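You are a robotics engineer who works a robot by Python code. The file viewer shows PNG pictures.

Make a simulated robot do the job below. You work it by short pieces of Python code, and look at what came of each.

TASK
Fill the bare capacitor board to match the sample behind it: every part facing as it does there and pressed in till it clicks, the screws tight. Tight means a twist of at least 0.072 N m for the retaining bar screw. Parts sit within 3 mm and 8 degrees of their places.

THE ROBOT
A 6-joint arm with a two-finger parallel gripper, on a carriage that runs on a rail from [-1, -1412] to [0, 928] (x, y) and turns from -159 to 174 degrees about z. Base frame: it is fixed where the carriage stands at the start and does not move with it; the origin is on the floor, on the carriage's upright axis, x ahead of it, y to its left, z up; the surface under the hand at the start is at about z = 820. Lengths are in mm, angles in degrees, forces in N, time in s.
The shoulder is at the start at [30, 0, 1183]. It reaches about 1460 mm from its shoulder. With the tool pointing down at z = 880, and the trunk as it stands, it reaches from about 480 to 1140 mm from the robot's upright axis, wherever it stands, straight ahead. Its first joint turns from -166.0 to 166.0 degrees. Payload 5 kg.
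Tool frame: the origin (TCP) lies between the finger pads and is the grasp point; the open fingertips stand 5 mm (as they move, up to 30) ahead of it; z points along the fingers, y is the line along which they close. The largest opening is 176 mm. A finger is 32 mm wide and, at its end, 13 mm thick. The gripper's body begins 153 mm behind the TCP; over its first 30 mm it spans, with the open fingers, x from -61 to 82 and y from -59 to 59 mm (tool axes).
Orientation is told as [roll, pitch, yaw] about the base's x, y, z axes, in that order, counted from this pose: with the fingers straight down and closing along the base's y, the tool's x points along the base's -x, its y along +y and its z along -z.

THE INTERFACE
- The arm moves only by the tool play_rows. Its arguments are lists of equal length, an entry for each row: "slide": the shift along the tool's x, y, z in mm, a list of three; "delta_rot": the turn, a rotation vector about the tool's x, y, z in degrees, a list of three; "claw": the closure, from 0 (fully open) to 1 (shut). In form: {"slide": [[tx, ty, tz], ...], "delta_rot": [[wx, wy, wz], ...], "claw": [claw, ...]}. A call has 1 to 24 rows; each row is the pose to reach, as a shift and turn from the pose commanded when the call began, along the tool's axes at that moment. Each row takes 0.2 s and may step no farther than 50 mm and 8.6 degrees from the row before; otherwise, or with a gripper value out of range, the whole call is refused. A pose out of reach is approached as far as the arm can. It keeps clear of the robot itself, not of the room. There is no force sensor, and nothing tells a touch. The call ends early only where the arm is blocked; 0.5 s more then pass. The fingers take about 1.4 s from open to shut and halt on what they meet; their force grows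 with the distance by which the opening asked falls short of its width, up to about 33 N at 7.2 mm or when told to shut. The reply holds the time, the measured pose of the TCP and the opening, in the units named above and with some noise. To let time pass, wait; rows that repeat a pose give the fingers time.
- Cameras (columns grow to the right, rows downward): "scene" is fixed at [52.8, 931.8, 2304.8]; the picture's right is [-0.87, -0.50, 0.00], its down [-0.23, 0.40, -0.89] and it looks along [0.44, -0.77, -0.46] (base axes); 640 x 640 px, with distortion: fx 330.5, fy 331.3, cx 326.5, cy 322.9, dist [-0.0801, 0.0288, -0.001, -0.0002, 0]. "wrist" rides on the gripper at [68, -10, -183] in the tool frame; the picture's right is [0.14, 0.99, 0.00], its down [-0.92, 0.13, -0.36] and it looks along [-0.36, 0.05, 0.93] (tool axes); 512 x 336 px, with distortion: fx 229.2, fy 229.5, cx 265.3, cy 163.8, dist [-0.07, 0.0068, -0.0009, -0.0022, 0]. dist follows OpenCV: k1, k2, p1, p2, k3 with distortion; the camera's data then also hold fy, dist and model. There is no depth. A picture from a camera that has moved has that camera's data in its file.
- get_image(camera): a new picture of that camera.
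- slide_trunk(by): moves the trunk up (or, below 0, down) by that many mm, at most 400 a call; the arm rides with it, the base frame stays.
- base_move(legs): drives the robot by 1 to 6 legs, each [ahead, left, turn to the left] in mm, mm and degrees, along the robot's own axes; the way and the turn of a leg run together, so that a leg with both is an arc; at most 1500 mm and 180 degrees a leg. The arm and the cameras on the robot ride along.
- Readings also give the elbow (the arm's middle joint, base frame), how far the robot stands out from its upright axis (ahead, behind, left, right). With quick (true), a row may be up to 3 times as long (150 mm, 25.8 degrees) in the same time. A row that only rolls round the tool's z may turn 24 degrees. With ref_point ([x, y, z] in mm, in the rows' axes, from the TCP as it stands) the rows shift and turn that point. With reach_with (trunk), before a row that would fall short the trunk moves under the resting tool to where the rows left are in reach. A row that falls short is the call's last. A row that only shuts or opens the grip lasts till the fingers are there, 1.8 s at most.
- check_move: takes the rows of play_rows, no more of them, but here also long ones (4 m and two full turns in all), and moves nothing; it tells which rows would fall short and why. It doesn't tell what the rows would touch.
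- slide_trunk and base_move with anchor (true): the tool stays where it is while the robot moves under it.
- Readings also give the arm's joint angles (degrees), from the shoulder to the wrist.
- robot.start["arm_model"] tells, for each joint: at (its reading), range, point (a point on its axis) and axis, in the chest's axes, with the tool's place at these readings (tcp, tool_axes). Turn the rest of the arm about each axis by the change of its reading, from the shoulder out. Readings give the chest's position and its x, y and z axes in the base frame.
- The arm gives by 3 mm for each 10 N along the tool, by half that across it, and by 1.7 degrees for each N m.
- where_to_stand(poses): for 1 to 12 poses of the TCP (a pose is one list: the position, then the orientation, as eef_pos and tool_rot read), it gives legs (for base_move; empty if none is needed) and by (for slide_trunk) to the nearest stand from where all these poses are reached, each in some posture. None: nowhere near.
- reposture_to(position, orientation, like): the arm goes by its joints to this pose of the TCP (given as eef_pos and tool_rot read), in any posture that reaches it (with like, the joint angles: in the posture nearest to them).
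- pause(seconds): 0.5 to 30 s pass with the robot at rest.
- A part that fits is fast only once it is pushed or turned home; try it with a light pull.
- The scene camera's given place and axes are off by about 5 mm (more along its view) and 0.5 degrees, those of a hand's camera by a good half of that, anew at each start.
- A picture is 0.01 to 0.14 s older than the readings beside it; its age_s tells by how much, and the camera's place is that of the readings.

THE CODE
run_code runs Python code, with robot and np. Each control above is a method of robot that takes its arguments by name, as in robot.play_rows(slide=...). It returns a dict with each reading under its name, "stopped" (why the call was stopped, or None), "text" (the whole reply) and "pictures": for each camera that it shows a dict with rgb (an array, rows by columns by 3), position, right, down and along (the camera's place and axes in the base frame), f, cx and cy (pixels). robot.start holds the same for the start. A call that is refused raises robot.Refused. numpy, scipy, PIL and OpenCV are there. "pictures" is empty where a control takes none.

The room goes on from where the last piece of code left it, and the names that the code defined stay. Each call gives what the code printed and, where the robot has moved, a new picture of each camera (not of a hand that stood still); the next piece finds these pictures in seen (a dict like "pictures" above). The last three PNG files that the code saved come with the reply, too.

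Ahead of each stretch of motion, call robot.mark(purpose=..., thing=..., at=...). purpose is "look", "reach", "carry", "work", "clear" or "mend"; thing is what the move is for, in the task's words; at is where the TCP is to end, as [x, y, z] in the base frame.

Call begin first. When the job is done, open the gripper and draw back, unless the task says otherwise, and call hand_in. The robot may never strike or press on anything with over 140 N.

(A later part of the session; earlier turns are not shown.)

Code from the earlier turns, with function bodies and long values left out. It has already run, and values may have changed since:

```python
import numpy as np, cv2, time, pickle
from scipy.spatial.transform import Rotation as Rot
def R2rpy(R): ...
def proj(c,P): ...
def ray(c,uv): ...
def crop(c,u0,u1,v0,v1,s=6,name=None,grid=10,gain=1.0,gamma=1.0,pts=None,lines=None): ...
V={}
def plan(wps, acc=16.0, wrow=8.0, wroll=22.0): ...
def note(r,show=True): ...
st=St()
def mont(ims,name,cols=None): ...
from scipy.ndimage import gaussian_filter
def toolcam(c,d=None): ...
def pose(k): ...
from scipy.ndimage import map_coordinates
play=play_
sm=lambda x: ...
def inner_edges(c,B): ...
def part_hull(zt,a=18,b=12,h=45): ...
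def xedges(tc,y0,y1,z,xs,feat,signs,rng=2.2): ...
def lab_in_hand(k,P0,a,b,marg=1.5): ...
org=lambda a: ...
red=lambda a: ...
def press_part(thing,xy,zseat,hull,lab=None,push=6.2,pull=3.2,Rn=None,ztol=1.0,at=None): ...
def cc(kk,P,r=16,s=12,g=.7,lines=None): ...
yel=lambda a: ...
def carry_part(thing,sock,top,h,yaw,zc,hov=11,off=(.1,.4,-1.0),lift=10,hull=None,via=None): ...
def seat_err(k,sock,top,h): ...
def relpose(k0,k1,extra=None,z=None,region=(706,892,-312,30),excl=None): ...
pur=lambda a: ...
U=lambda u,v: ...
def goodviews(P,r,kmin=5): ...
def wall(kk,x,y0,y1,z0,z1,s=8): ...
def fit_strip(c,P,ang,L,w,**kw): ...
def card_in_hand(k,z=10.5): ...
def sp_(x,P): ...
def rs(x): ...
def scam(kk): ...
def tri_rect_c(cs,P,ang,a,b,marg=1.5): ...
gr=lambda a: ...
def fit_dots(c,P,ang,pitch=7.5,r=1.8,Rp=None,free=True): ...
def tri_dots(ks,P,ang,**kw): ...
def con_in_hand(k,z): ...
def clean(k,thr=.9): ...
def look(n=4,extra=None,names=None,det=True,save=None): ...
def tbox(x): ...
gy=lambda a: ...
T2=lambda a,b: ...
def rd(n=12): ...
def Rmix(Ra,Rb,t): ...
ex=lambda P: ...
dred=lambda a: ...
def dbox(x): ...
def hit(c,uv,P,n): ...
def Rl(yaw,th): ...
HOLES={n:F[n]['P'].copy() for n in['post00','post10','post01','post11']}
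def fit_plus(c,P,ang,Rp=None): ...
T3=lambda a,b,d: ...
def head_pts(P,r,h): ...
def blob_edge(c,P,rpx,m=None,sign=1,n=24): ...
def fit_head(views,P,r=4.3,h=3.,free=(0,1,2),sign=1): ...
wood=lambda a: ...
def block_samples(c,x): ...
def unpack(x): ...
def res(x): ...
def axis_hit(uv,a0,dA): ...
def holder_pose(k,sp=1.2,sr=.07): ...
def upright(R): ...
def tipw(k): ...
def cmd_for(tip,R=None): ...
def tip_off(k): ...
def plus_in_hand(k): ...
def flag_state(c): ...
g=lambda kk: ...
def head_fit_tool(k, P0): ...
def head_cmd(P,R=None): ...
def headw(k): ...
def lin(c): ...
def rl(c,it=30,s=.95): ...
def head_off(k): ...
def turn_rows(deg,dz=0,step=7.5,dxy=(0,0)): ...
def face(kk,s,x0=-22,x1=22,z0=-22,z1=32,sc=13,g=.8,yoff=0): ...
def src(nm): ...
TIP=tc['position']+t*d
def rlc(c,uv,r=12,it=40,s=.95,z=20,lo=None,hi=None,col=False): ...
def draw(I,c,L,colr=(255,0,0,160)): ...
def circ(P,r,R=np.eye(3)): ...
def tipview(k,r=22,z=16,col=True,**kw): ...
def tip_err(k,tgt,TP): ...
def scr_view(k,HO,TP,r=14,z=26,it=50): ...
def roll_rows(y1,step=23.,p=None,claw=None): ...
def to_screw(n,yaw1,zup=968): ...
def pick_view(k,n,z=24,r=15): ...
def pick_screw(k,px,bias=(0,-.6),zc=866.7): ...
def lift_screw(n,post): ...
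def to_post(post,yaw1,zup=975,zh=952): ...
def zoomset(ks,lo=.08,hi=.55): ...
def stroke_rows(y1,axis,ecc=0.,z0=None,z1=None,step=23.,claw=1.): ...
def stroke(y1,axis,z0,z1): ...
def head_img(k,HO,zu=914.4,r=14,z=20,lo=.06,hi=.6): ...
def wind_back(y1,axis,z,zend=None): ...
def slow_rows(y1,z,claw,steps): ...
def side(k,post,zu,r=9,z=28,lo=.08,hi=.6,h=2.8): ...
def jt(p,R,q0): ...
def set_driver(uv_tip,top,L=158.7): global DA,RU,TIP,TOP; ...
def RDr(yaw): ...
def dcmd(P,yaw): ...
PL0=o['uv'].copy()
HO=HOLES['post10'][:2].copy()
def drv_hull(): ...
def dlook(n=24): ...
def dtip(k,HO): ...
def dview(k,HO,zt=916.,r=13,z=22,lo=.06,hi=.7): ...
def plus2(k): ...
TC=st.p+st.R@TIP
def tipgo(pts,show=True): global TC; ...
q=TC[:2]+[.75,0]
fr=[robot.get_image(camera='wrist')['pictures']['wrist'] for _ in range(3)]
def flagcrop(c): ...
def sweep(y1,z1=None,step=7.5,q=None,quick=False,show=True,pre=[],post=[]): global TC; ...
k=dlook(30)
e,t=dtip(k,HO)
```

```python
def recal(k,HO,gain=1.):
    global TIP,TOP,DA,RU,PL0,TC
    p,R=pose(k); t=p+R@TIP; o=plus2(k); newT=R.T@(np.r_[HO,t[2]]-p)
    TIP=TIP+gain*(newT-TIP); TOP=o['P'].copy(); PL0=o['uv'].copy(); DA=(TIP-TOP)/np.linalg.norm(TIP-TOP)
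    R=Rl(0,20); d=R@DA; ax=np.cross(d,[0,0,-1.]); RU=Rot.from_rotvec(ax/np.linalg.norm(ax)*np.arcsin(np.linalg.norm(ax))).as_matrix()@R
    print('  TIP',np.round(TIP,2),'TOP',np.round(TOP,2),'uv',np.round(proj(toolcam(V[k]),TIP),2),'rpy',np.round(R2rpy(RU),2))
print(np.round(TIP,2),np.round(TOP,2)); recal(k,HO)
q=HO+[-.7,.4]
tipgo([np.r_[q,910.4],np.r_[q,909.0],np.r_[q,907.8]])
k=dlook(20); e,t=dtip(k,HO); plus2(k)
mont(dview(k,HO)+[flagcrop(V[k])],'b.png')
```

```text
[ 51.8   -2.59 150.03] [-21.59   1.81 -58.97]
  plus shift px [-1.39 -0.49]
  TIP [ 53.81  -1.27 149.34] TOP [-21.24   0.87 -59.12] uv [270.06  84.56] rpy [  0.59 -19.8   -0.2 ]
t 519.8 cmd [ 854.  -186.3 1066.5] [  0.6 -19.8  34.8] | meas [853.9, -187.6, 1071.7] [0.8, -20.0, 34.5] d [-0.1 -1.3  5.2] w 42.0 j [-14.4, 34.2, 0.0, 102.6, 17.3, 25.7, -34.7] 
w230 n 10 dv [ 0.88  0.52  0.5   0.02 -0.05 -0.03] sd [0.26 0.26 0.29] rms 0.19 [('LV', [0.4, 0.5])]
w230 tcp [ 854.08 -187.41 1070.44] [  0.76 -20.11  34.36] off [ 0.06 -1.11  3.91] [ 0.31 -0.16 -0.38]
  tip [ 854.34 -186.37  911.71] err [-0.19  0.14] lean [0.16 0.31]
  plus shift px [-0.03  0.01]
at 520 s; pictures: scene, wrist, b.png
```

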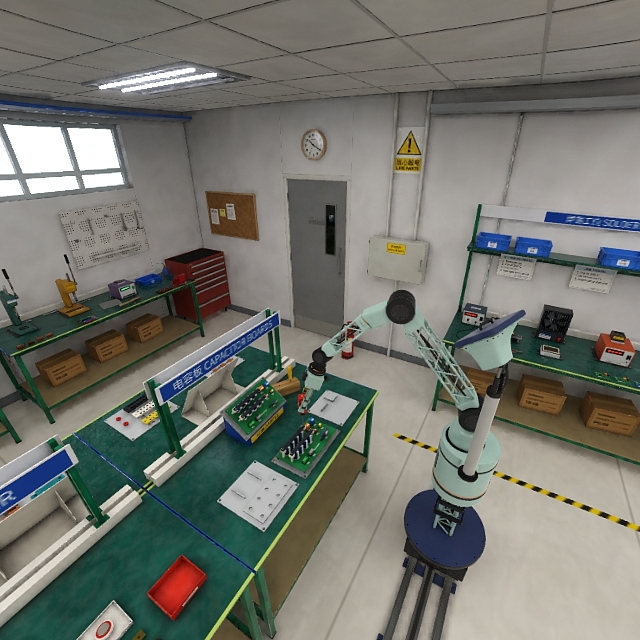

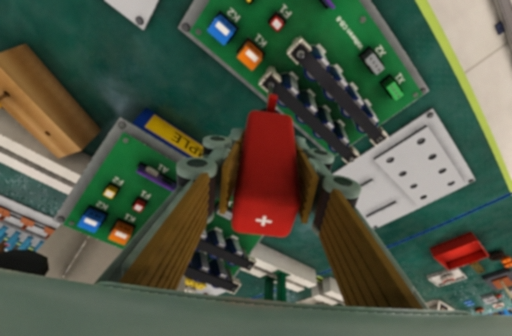

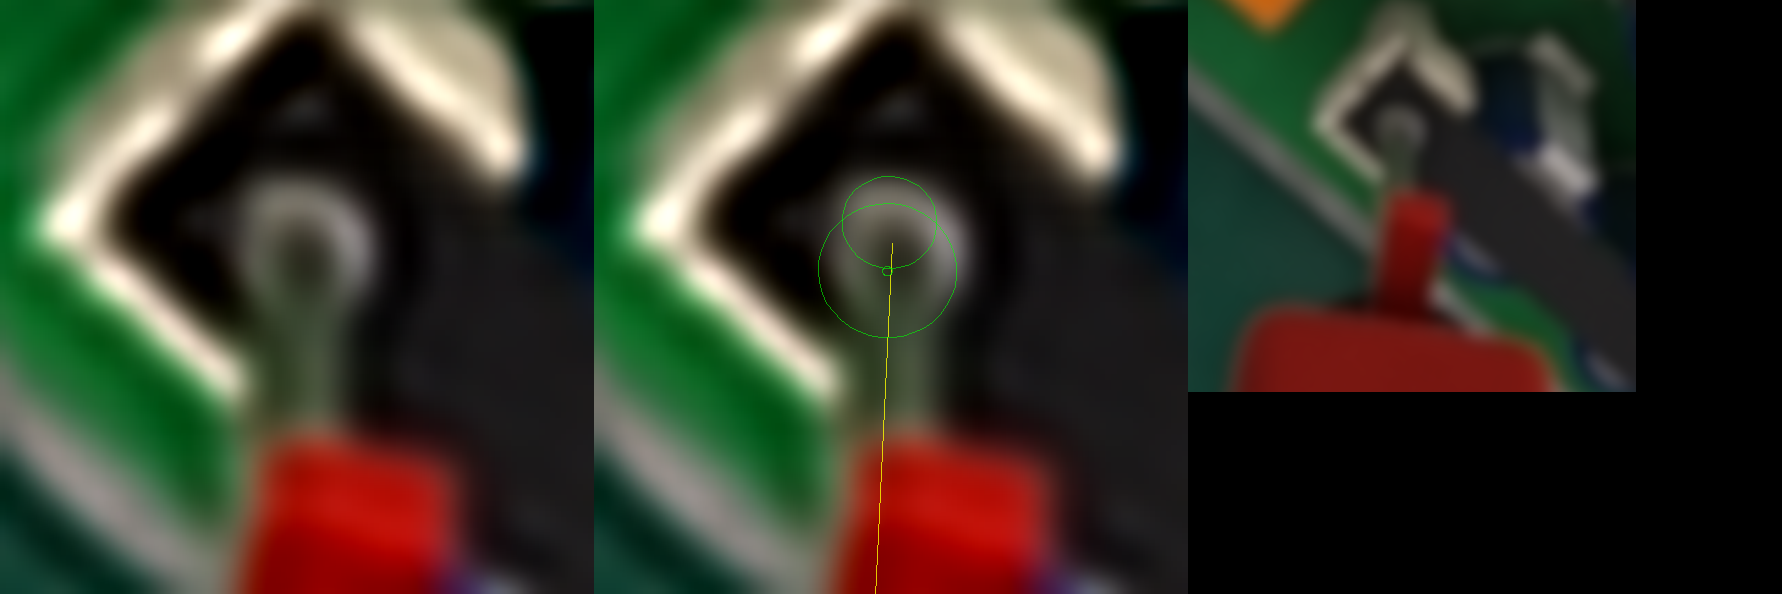

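```python
sweep(-138.,z1=907.6,step=12.5,quick=True)
k=dlook(20); e,t=dtip(k,HO); plus2(k); ims=dview(k,HO)+[flagcrop(V[k])]
sweep(-108.,z1=909.,step=7.5)
k=dlook(20); e,t=dtip(k,HO); plus2(k); ims+=dview(k,HO)+[flagcrop(V[k])]
mont(ims,'b.png',3)
```

```text
t 527.3 cmd [ 853.6 -185.9 1066.3] [   0.6  -19.8 -138.2] | meas [854.2, -184.6, 1068.1] [0.3, -19.4, -138.2] d [0.6 1.3 1.8] w 42.0 j [-20.2, 50.3, 0.0, 67.8, -7.4, 80.1, 160.8] 
w231 n 7 dv [-0.43 -0.48  0.48 -0.04  0.03  0.01] sd [0.31 0.3  0.3 ] rms 0.24 [('dot10', [0.2, 0.5])]
w231 tcp [ 852.47 -186.48 1067.25] [   0.22  -19.37 -138.2 ] off [-1.15 -0.53  0.92] [ 0.54 -0.08 -0.12]
  tip [ 852.91 -185.14  908.52] err [-1.62  1.37] lean [0.09 0.54]
  plus shift px [-2.01 -0.64]
t 528.6 cmd [ 853.6 -186.1 1067.7] [   0.6  -19.8 -108.2] | meas [853.6, -186.5, 1067.0] [-0.1, -19.9, -108.2] d [ 0.  -0.4 -0.7] w 42.0 j [-23.0, 47.5, 0.0, 74.0, -15.4, 72.5, 137.7] 
w232 n 4 dv [ 0.33 -0.1  -0.12 -0.01 -0.02  0.02] sd [0.32 0.27 0.32] rms 0.23 []
w232 tcp [ 854.82 -186.47 1067.37] [  -0.17  -19.87 -108.26] off [ 1.25 -0.4  -0.37] [ 0.16  0.7  -0.31]
  tip [ 853.15 -186.07  908.64] err [-1.38  0.44] lean [-0.7   0.16]
  plus shift px [-1.91 -0.53]
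at 529 s; pictures: scene, wrist, b.png
```

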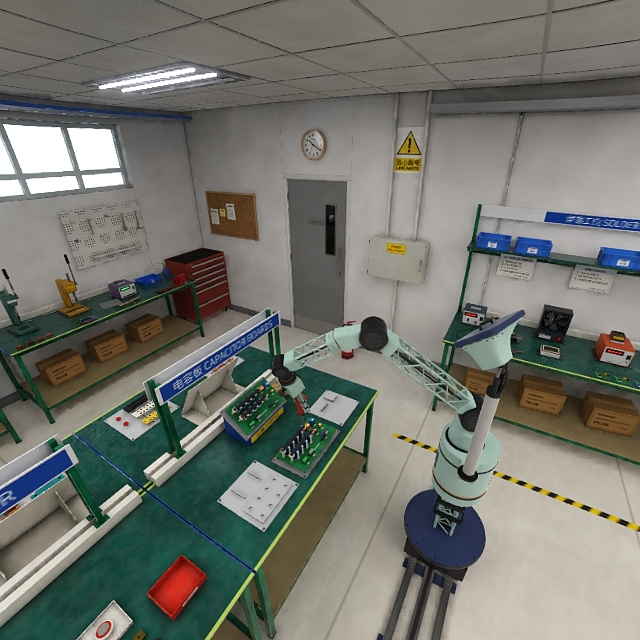

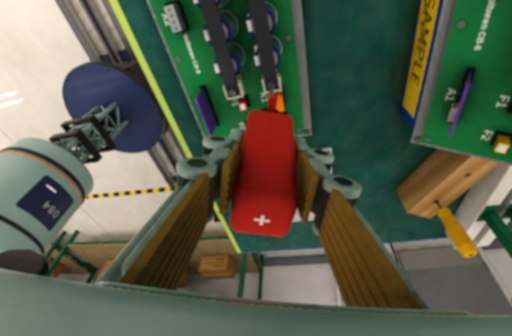

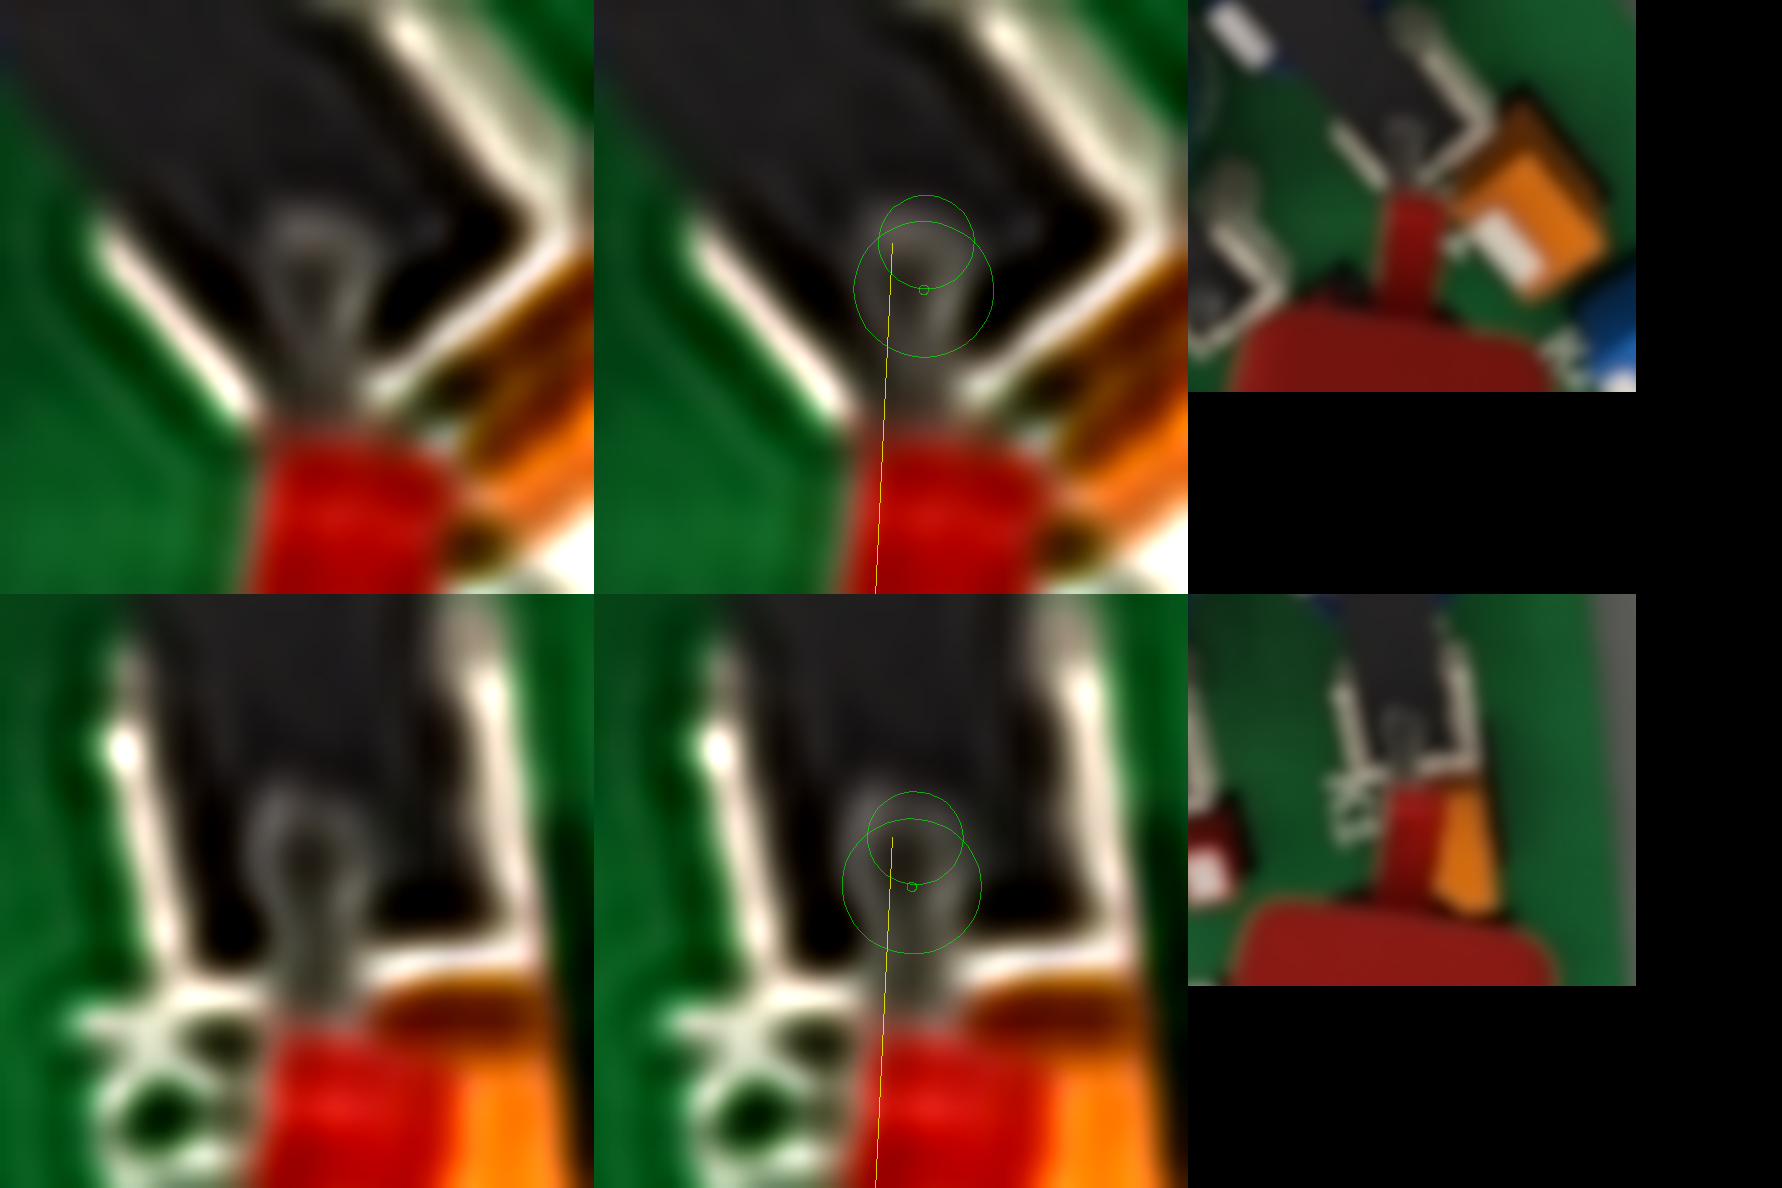

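```python
recal(k,HO,.8)
q=HO+[-.5,.4]
tipgo([np.r_[q,907.6],np.r_[q,906.0],np.r_[q,904.6]])
for i in range(3):
    k=dlook(12); e,t=dtip(k,HO)
    if i<2: r=robot.pause(seconds=1.5); note(r)
plus2(k); mont(dview(k,HO,zt=911.8)+[flagcrop(V[k])],'b.png',3)
```

```text
plus shift px [-1.91 -0.53]
  TIP [ 5.3810e+01 -1.1000e-01  1.4933e+02] TOP [-20.91  -0.41 -59.25] uv [270.89  84.68] rpy [ -0.08 -19.71   0.03]
t 529.7 cmd [ 854.2 -186.5 1063.3] [-1.00e-01 -1.97e+01 -1.08e+02] | meas [854.8, -186.6, 1067.2] [-0.4, -19.4, -107.6] d [ 0.6 -0.1  3.9] w 42.0 j [-22.8, 47.5, 0.0, 73.9, -15.1, 72.3, 136.9] 
w233 n 4 dv [-0.41  0.34  0.48  0.03  0.01 -0.05] sd [0.32 0.29 0.32] rms 0.22 [('LV', [-0.1, -0.5])]
w233 tcp [ 854.81 -187.97 1067.23] [  -0.43  -19.45 -107.61] off [ 0.57 -1.47  3.9 ] [0.35 0.23 0.25]
  tip [ 853.95 -186.63  908.5 ] err [-0.58 -0.11] lean [-0.23  0.35]
t 532.0 cmd [ 854.2 -186.5 1063.3] [-1.00e-01 -1.97e+01 -1.08e+02] | meas [855.2, -187.1, 1066.5] [-0.1, -19.8, -108.0] d [ 1.  -0.6  3.2] w 42.0 j [-22.9, 47.6, 0.0, 74.0, -15.5, 72.4, 137.4] 
w234 n 4 dv [-0.36 -0.43 -0.08 -0.01  0.   -0.07] sd [0.31 0.28 0.31] rms 0.18 []
w234 tcp [ 854.54 -188.58 1065.71] [  -0.15  -19.84 -107.87] off [ 0.29 -2.09  2.38] [-0.1   0.1   0.07]
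  tip [ 854.03 -188.48  906.98] err [-0.5  -1.96] lean [-0.1 -0.1]
t 534.1 cmd [ 854.2 -186.5 1063.3] [-1.00e-01 -1.97e+01 -1.08e+02] | meas [855.1, -186.9, 1066.1] [0.2, -19.6, -107.8] d [ 0.9 -0.4  2.8] w 42.0 j [-23.0, 47.5, 0.0, 74.4, -15.7, 71.8, 137.5] 
w235 n 4 dv [-0.4  -0.43 -0.03 -0.02  0.04  0.04] sd [0.31 0.27 0.31] rms 0.25 [('dot01', [0.0, 0.7])]
w235 tcp [ 854.49 -188.04 1065.28] [   0.17  -19.66 -108.13] off [ 0.25 -1.55  1.95] [-0.03 -0.24 -0.08]
  tip [ 854.93 -187.73  906.55] err [ 0.4  -1.22] lean [ 0.24 -0.03]
  plus shift px [0.92 5.02]
at 534 s; pictures: scene, wrist, b.png
```

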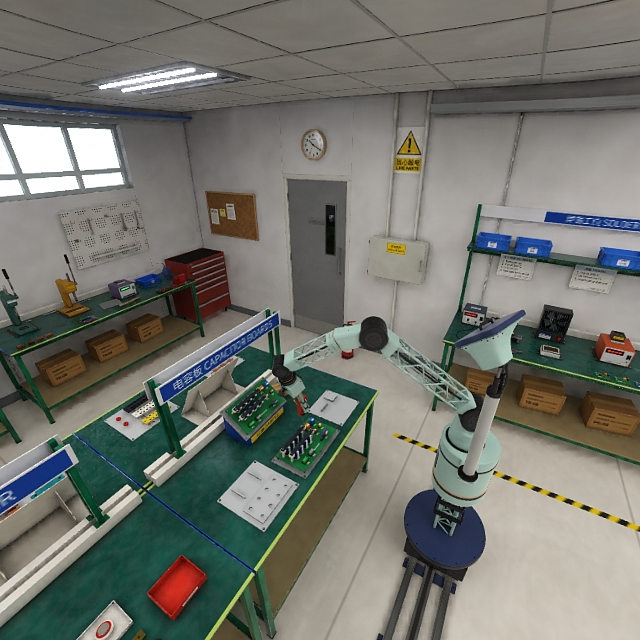

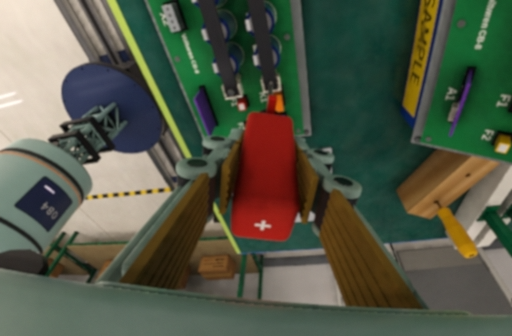

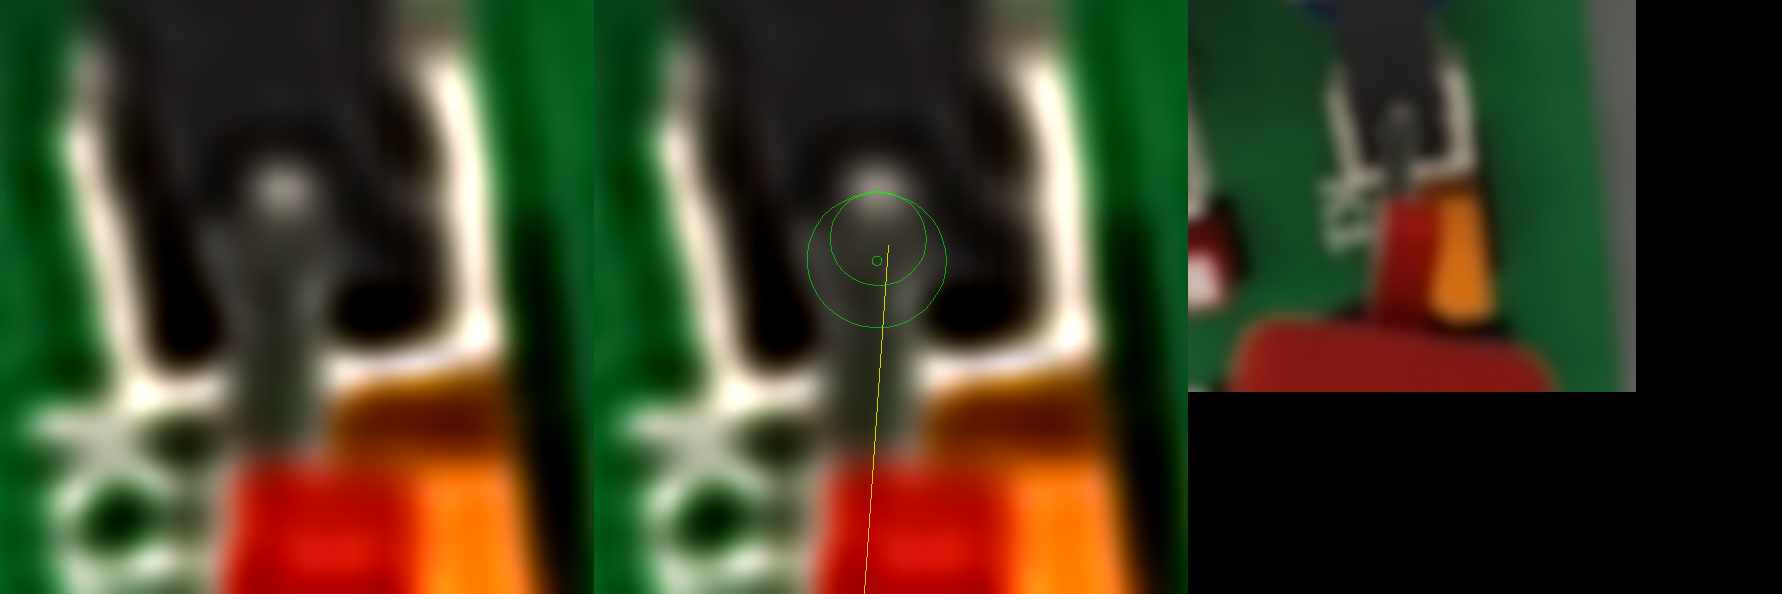

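```python
LD=np.linalg.norm(TIP-TOP); print(LD)
def recal2(k,P):
    global TIP,TOP,DA,RU,PL0
    p,R=pose(k); o=plus2(k); TIP=R.T@(np.array(P,float)-p); tc=toolcam(V[k]); d=ray(tc,o['uv']); C=tc['position']
    b=d@(C-TIP); t=-b-np.sqrt(b*b-((C-TIP)@(C-TIP)-LD**2)); TOP=C+t*d; PL0=o['uv'].copy(); DA=(TIP-TOP)/LD
    R=Rl(0,20); d=R@DA; ax=np.cross(d,[0,0,-1.]); RU=Rot.from_rotvec(ax/np.linalg.norm(ax)*np.arcsin(np.linalg.norm(ax))).as_matrix()@R
    print('  TIP',np.round(TIP,2),'TOP',np.round(TOP,2),'uv',np.round(proj(tc,TIP),2),'rpy',np.round(R2rpy(RU),2))
for kk in ['w232','w233','w234','w235']: plus2(kk)
old=(TIP.copy(),TOP.copy())
recal2(k,np.r_[HO,908.5])
# check with the flag's end and the body's lower edge
def edge_v(c,u,v0,v1):
    im=np.asarray(c['rgb'],float); r=im[...,0]-im[...,1]; vs=np.arange(v0,v1,.05)
    pr=np.mean([map_coordinates(r,[vs,np.full_like(vs,uu)],order=3) for uu in u],0); g=np.gradient(gaussian_filter(pr,6)); return vs[g.argmax()]
for kk in ['w225','w232','w233','w235']: print(kk,edge_v(V[kk],(271,272),88,100),edge_v(V[kk],(254,255,256),104,118))
tc=toolcam(V[k])
for T_,P_ in (old,(TIP,TOP)):
    D=(T_-P_)/LD; e1=np.cross([0,1.,0],D); e1/=np.linalg.norm(e1); print(np.round(proj(tc,P_+D*105+e1*20),2),np.round(proj(tc,P_+D*135+e1*25),2))
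```

```text
221.5581721507614
  plus shift px [-0.01  0.  ]
  plus shift px [-0.02 -0.  ]
  plus shift px [0.31 3.35]
  plus shift px [0.92 5.02]
  plus shift px [0.92 5.02]
  TIP [ 54.13  -0.87 147.14] TOP [-23.99   0.61 -60.18] uv [270.42  84.42] rpy [  0.41 -20.65  -0.14]
w225 94.34999999999964 110.24999999999964
w232 93.54999999999968 109.64999999999968
w233 93.54999999999968 109.54999999999968
w235 94.64999999999962 111.49999999999957
[270.65 112.39] [272.17  93.85]
[270.64 114.44] [272.    95.17]
at 534 s; pictures: none, as the robot has not moved
```

```python
def hop(post,yaw1,zh,zup=929,bias=(0,0)):
    global HO,TC
    t0=st.p+st.R@TIP; HO=HOLES[post][:2].copy(); q=HO+bias
    pE,RE=dcmd(np.r_[q,zh],yaw1); robot.mark(purpose='reach',thing='retaining bar screw',at=[round(pE[0],1),round(pE[1],1),round(pE[2]-8,1)])
    u=(q-t0[:2])/np.linalg.norm(q-t0[:2])
    pA,RA=dcmd(np.r_[t0[:2],zup],st.yaw); pB,RB=dcmd(np.r_[q-u*10,zup],yaw1)
    rows=plan([dict(p=st.p+[0,0,9],R=st.R,v=7,r=1),dict(p=pA,R=RA,r=8,v=12),dict(p=pB,R=RB,r=8,v=35),dict(p=pE,R=RE,v=8)])
    print(len(rows),'rows'); play(rows); st.yaw=yaw1; TC=np.r_[q,zh]
hop('post00',-100.,922.)
k=dlook(30); e,t=dtip(k,HO); plus2(k); mont(dview(k,HO,zt=917)+[flagcrop(V[k])],'b.png',3)
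mont(side(k,'post10',908.3,h=3.4),'a.png')
```

```text
7 rows
t 536.1 cmd [ 798.6 -185.3 1078.8] [   0.4  -20.6 -100.1] | meas [799.6, -185.3, 1080.4] [0.5, -20.5, -100.3] d [ 1.  -0.   1.6] w 42.0 j [-25.4, 41.8, 0.0, 84.9, -18.5, 66.3, 135.0] 
w236 n 6 dv [-0.1  -1.46  0.98 -0.07 -0.01 -0.02] sd [0.31 0.3  0.35] rms 0.35 [('dot01', [-0.2, 0.6]), ('dot10', [0.1, 0.6]), ('LA1', [0.3, 0.7])]
w236 tcp [ 798.68 -186.48 1079.52] [   0.55  -20.49 -100.44] off [ 0.12 -1.22  0.74] [ 0.13 -0.16 -0.24]
  tip [ 799.07 -187.36  922.74] err [ 0.55 -0.85] lean [0.16 0.13]
  plus shift px [-0.13 -0.02]
at 536 s; pictures: scene, wrist, b.png, a.png
```

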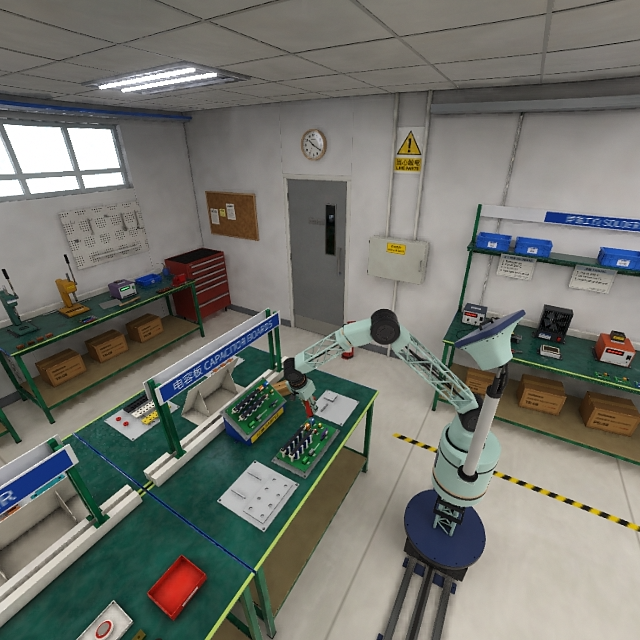

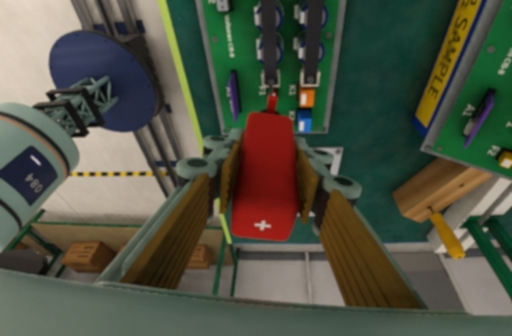

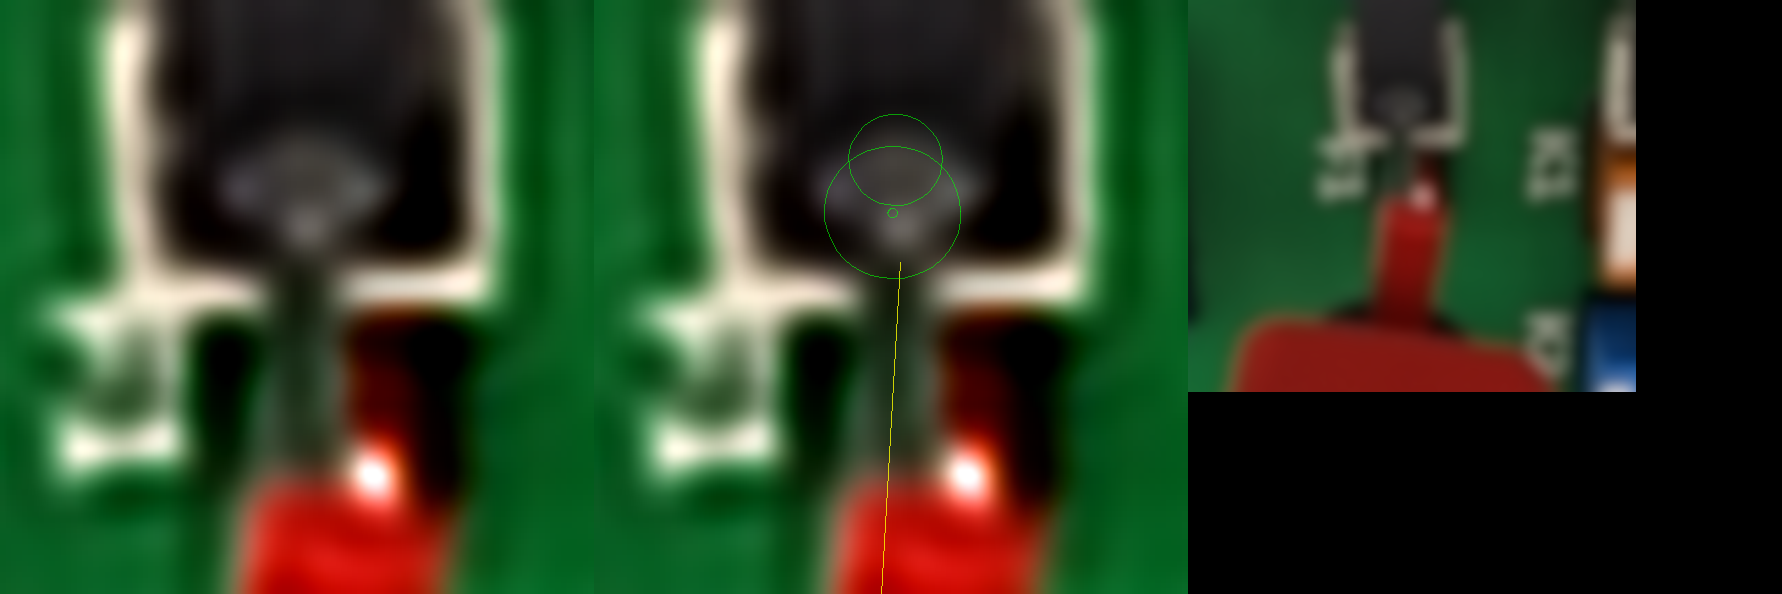

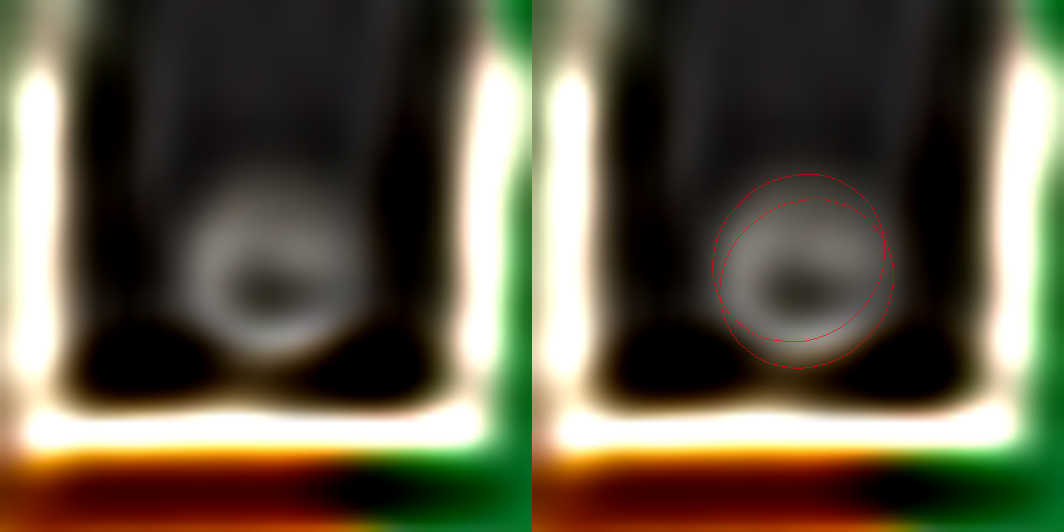

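```python
robot.mark(purpose='work',thing='retaining bar screw',at=[798.5,-186,1065])
q=TC[:2]-e*.6
tipgo([np.r_[q,z] for z in (920.2,918.2,916.2,914.4,912.8,911.4)])
k=dlook(12); e,t=dtip(k,HO); plus2(k); mont(dview(k,HO,zt=t[2]+3.2)+[flagcrop(V[k])],'b.png',3)
```

```text
t 537.7 cmd [ 798.2 -184.7 1068.2] [   0.4  -20.6 -100.1] | meas [798.4, -185.2, 1069.0] [0.3, -20.3, -100.3] d [ 0.2 -0.5  0.8] w 42.0 j [-25.4, 42.3, 0.0, 85.3, -18.4, 65.4, 135.2] 
w237 n 6 dv [-0.74 -0.12 -0.51  0.01  0.06 -0.01] sd [0.3  0.27 0.33] rms 0.16 []
w237 tcp [ 798.46 -186.22 1069.24] [   0.44  -20.38 -100.4 ] off [ 0.23 -1.47  1.07] [ 0.26 -0.07 -0.25]
  tip [ 798.61 -186.75  912.46] err [ 0.1  -0.25] lean [0.07 0.26]
  plus shift px [-0.12 -0.04]
at 538 s; pictures: scene, wrist, b.png
```

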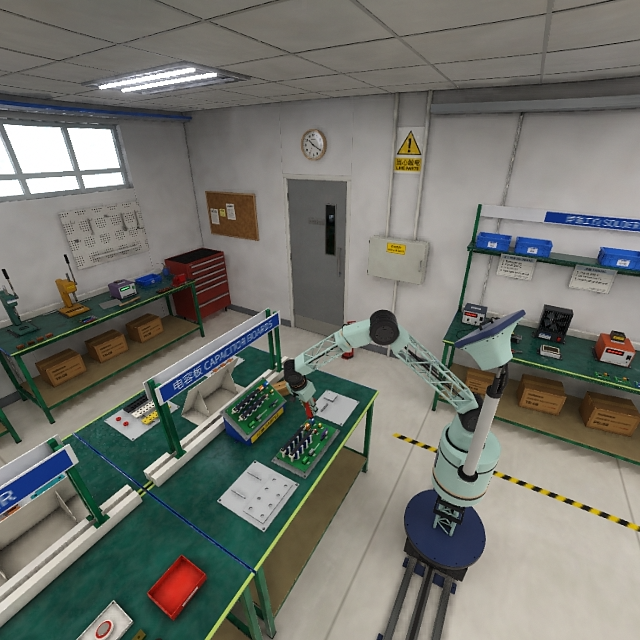

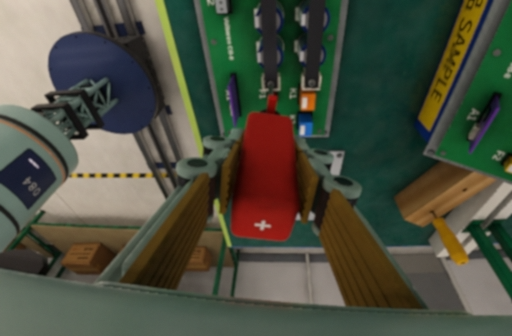

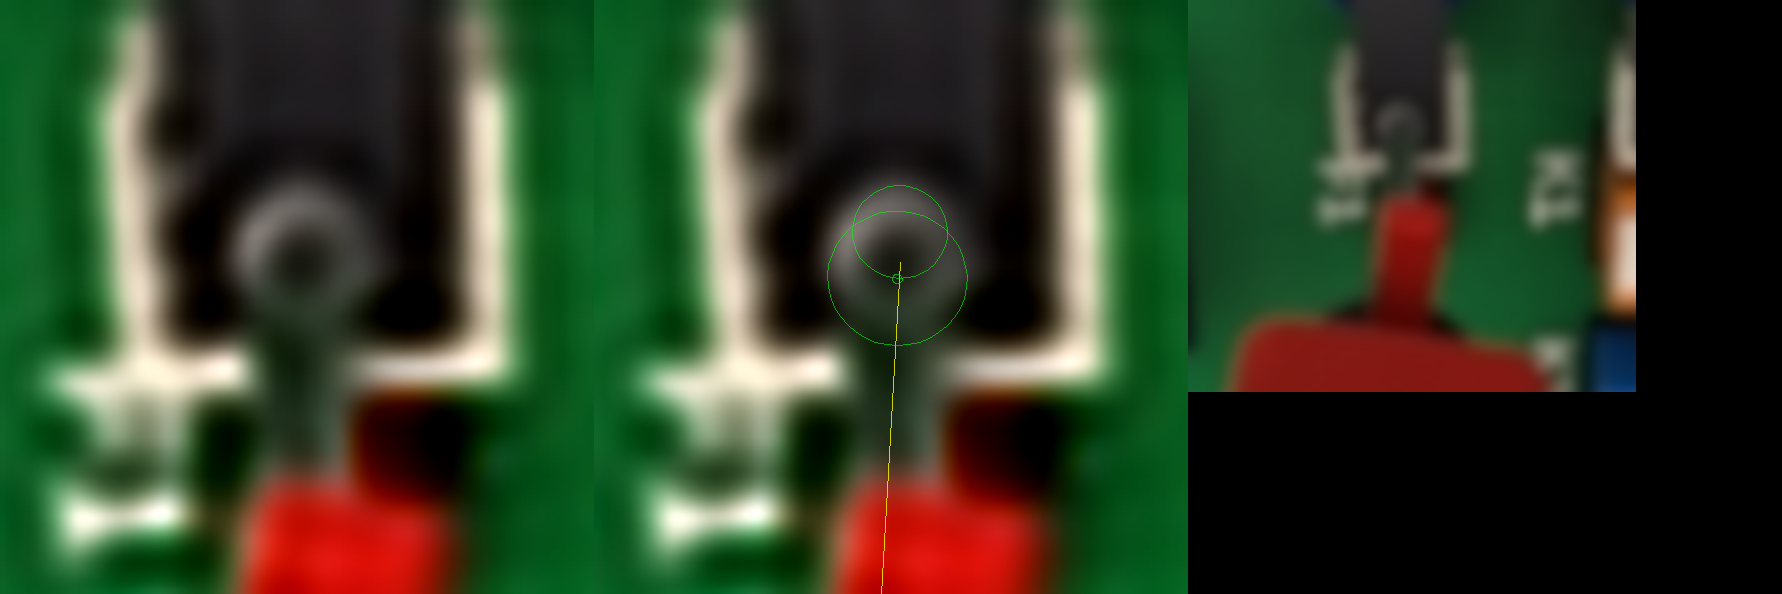

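```python
q=TC[:2]+[0,-.2]
tipgo([np.r_[q,z] for z in (910.,908.8,908.3,908.1,907.9,907.7,907.5,907.3)])
k=dlook(8); e,t=dtip(k,HO); plus2(k)
zc=max(t[2]-4.2,904.5)
if t[2]<912.:
    tipgo([np.r_[q,z] for z in np.linspace(TC[2],zc-.8 if zc>905.3 else zc,7)[1:]])
    k=dlook(8); e,t=dtip(k,HO); plus2(k)
mont(dview(k,HO,zt=t[2]+3.2)+[flagcrop(V[k])],'b.png',3)
```

```text
t 539.5 cmd [ 798.2 -184.9 1064.1] [   0.4  -20.6 -100.1] | meas [798.3, -184.0, 1068.1] [0.4, -20.6, -100.5] d [0.1 0.9 4. ] w 42.0 j [-25.5, 42.5, 0.0, 85.0, -18.5, 65.7, 135.3] 
w238 n 6 dv [ 0.61  0.04  0.16 -0.01 -0.02  0.04] sd [0.3  0.27 0.33] rms 0.19 []
w238 tcp [ 798.66 -185.74 1068.13] [   0.36  -20.6  -100.39] off [ 0.44 -0.79  4.06] [ 0.05  0.04 -0.27]
  tip [ 798.5  -186.84  911.36] err [-0.01 -0.33] lean [-0.04  0.05]
  plus shift px [-0.12 -0.01]
t 541.9 cmd [ 798.2 -184.9 1063.1] [   0.4  -20.6 -100.1] | meas [798.7, -186.2, 1066.0] [0.2, -20.7, -100.2] d [ 0.5 -1.3  2.9] w 42.0 j [-25.4, 42.7, 0.0, 85.0, -18.4, 65.7, 135.2] 
w239 n 6 dv [-0.45 -0.27  0.24 -0.01  0.03  0.  ] sd [0.3  0.28 0.33] rms 0.3 [('dot10', [0.0, 0.8])]
w239 tcp [ 798.85 -185.67 1066.15] [   0.28  -20.65 -100.3 ] off [ 0.63 -0.72  3.02] [ 0.02  0.12 -0.2 ]
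  tip [ 798.47 -186.86  909.37] err [-0.04 -0.36] lean [-0.12  0.02]
  plus shift px [-0.12 -0.04]
at 542 s; pictures: scene, wrist, b.png
```

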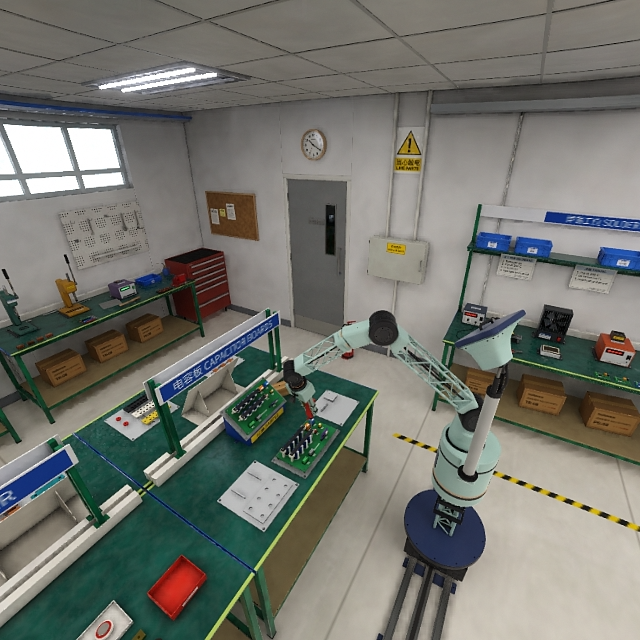

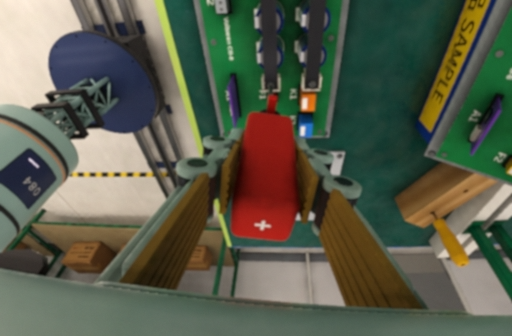

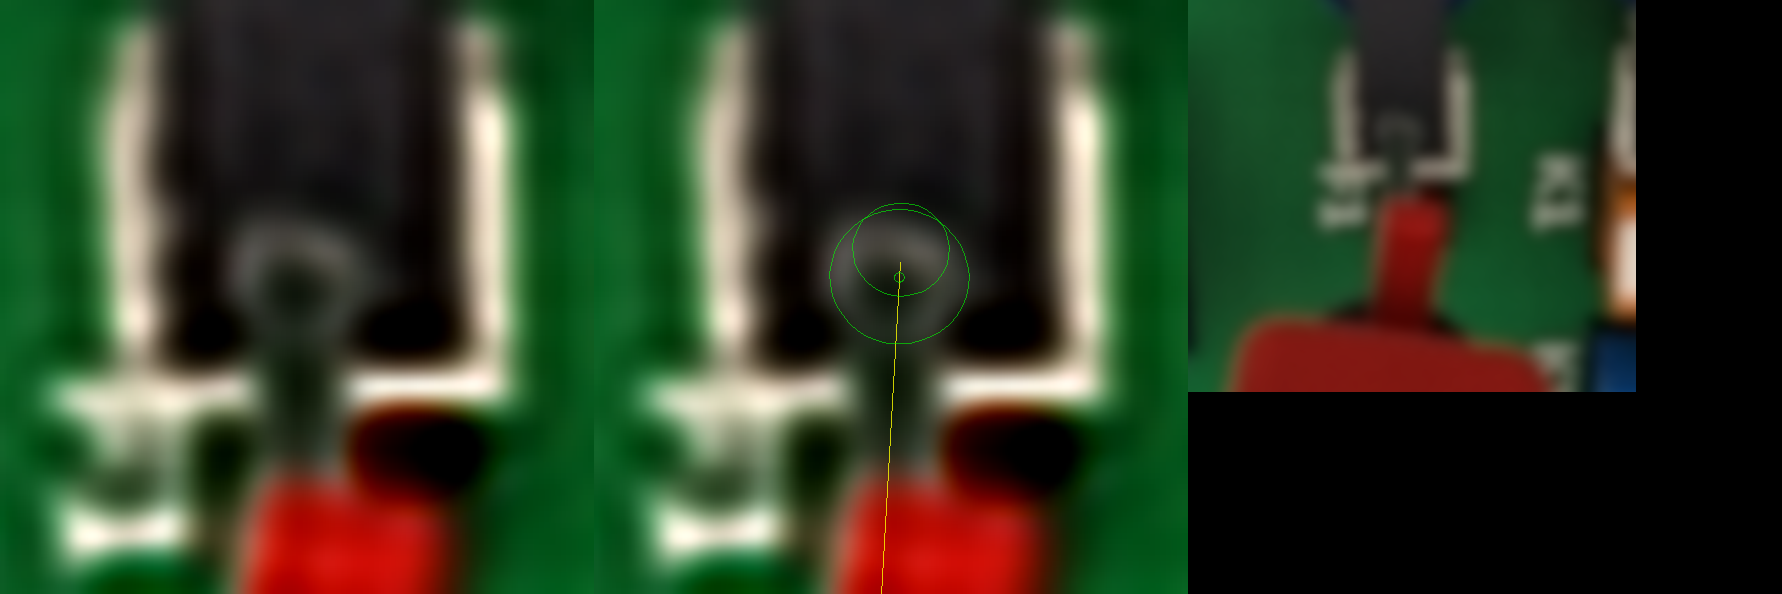

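```python
k=dlook(10); e,t=dtip(k,HO); plus2(k); mont(dview(k,HO,zt=t[2]+3.2)+[flagcrop(V[k])],'b.png',3)
```

```text
w240 n 6 dv [-1.4   0.15 -0.47  0.02  0.1  -0.04] sd [0.3  0.28 0.34] rms 0.29 [('dot10', [0.1, 0.6])]
w240 tcp [ 798.95 -185.65 1064.2 ] [  0.32 -20.61 -99.75] off [ 0.72 -0.7   1.07] [0.05 0.07 0.36]
  tip [ 798.71 -186.76  907.42] err [ 0.19 -0.26] lean [-0.07  0.05]
  plus shift px [-0.07 -0.02]
at 545 s; pictures: b.png
```

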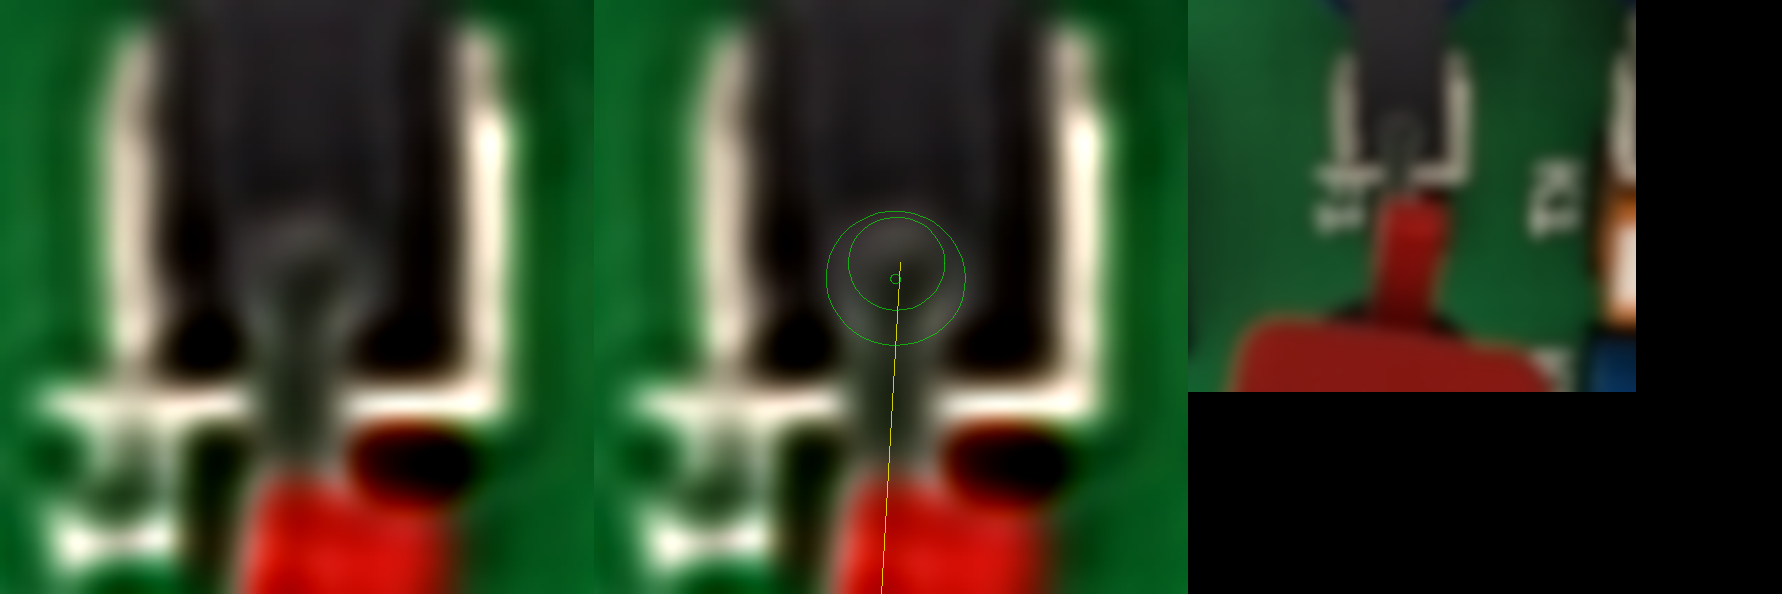

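```python
hop('post01',-100.,917.,zup=926,bias=(-.4,.9))
k=dlook(30); e,t=dtip(k,HO); plus2(k); mont(dview(k,HO,zt=911.7)+[flagcrop(V[k])],'b.png',3)
mont(side(k,'post00',908.3,h=3.4)+side(k,'post10',908.3,h=3.4),'a.png',2)
```

```text
11 rows
t 547.1 cmd [ 798.4    7.6 1073.8] [   0.4  -20.6 -100.1] | meas [799.3, 6.8, 1072.9] [0.5, -20.7, -100.2] d [ 0.9 -0.8 -0.9] w 42.0 j [-35.7, 50.8, 0.0, 66.2, -14.8, 78.2, 140.9] 
w241 n 6 dv [ 0.97 -0.93  0.56 -0.05 -0.05  0.04] sd [0.31 0.28 0.35] rms 0.17 []
w241 tcp [ 799.82    6.13 1073.64] [   0.39  -20.62 -100.36] off [ 1.41 -1.43 -0.14] [ 0.03  0.02 -0.22]
  tip [799.74   4.97 916.86] err [ 0.96 -0.45] lean [-0.02  0.03]
  plus shift px [-0.02 -0.03]
at 547 s; pictures: scene, wrist, b.png, a.png
```

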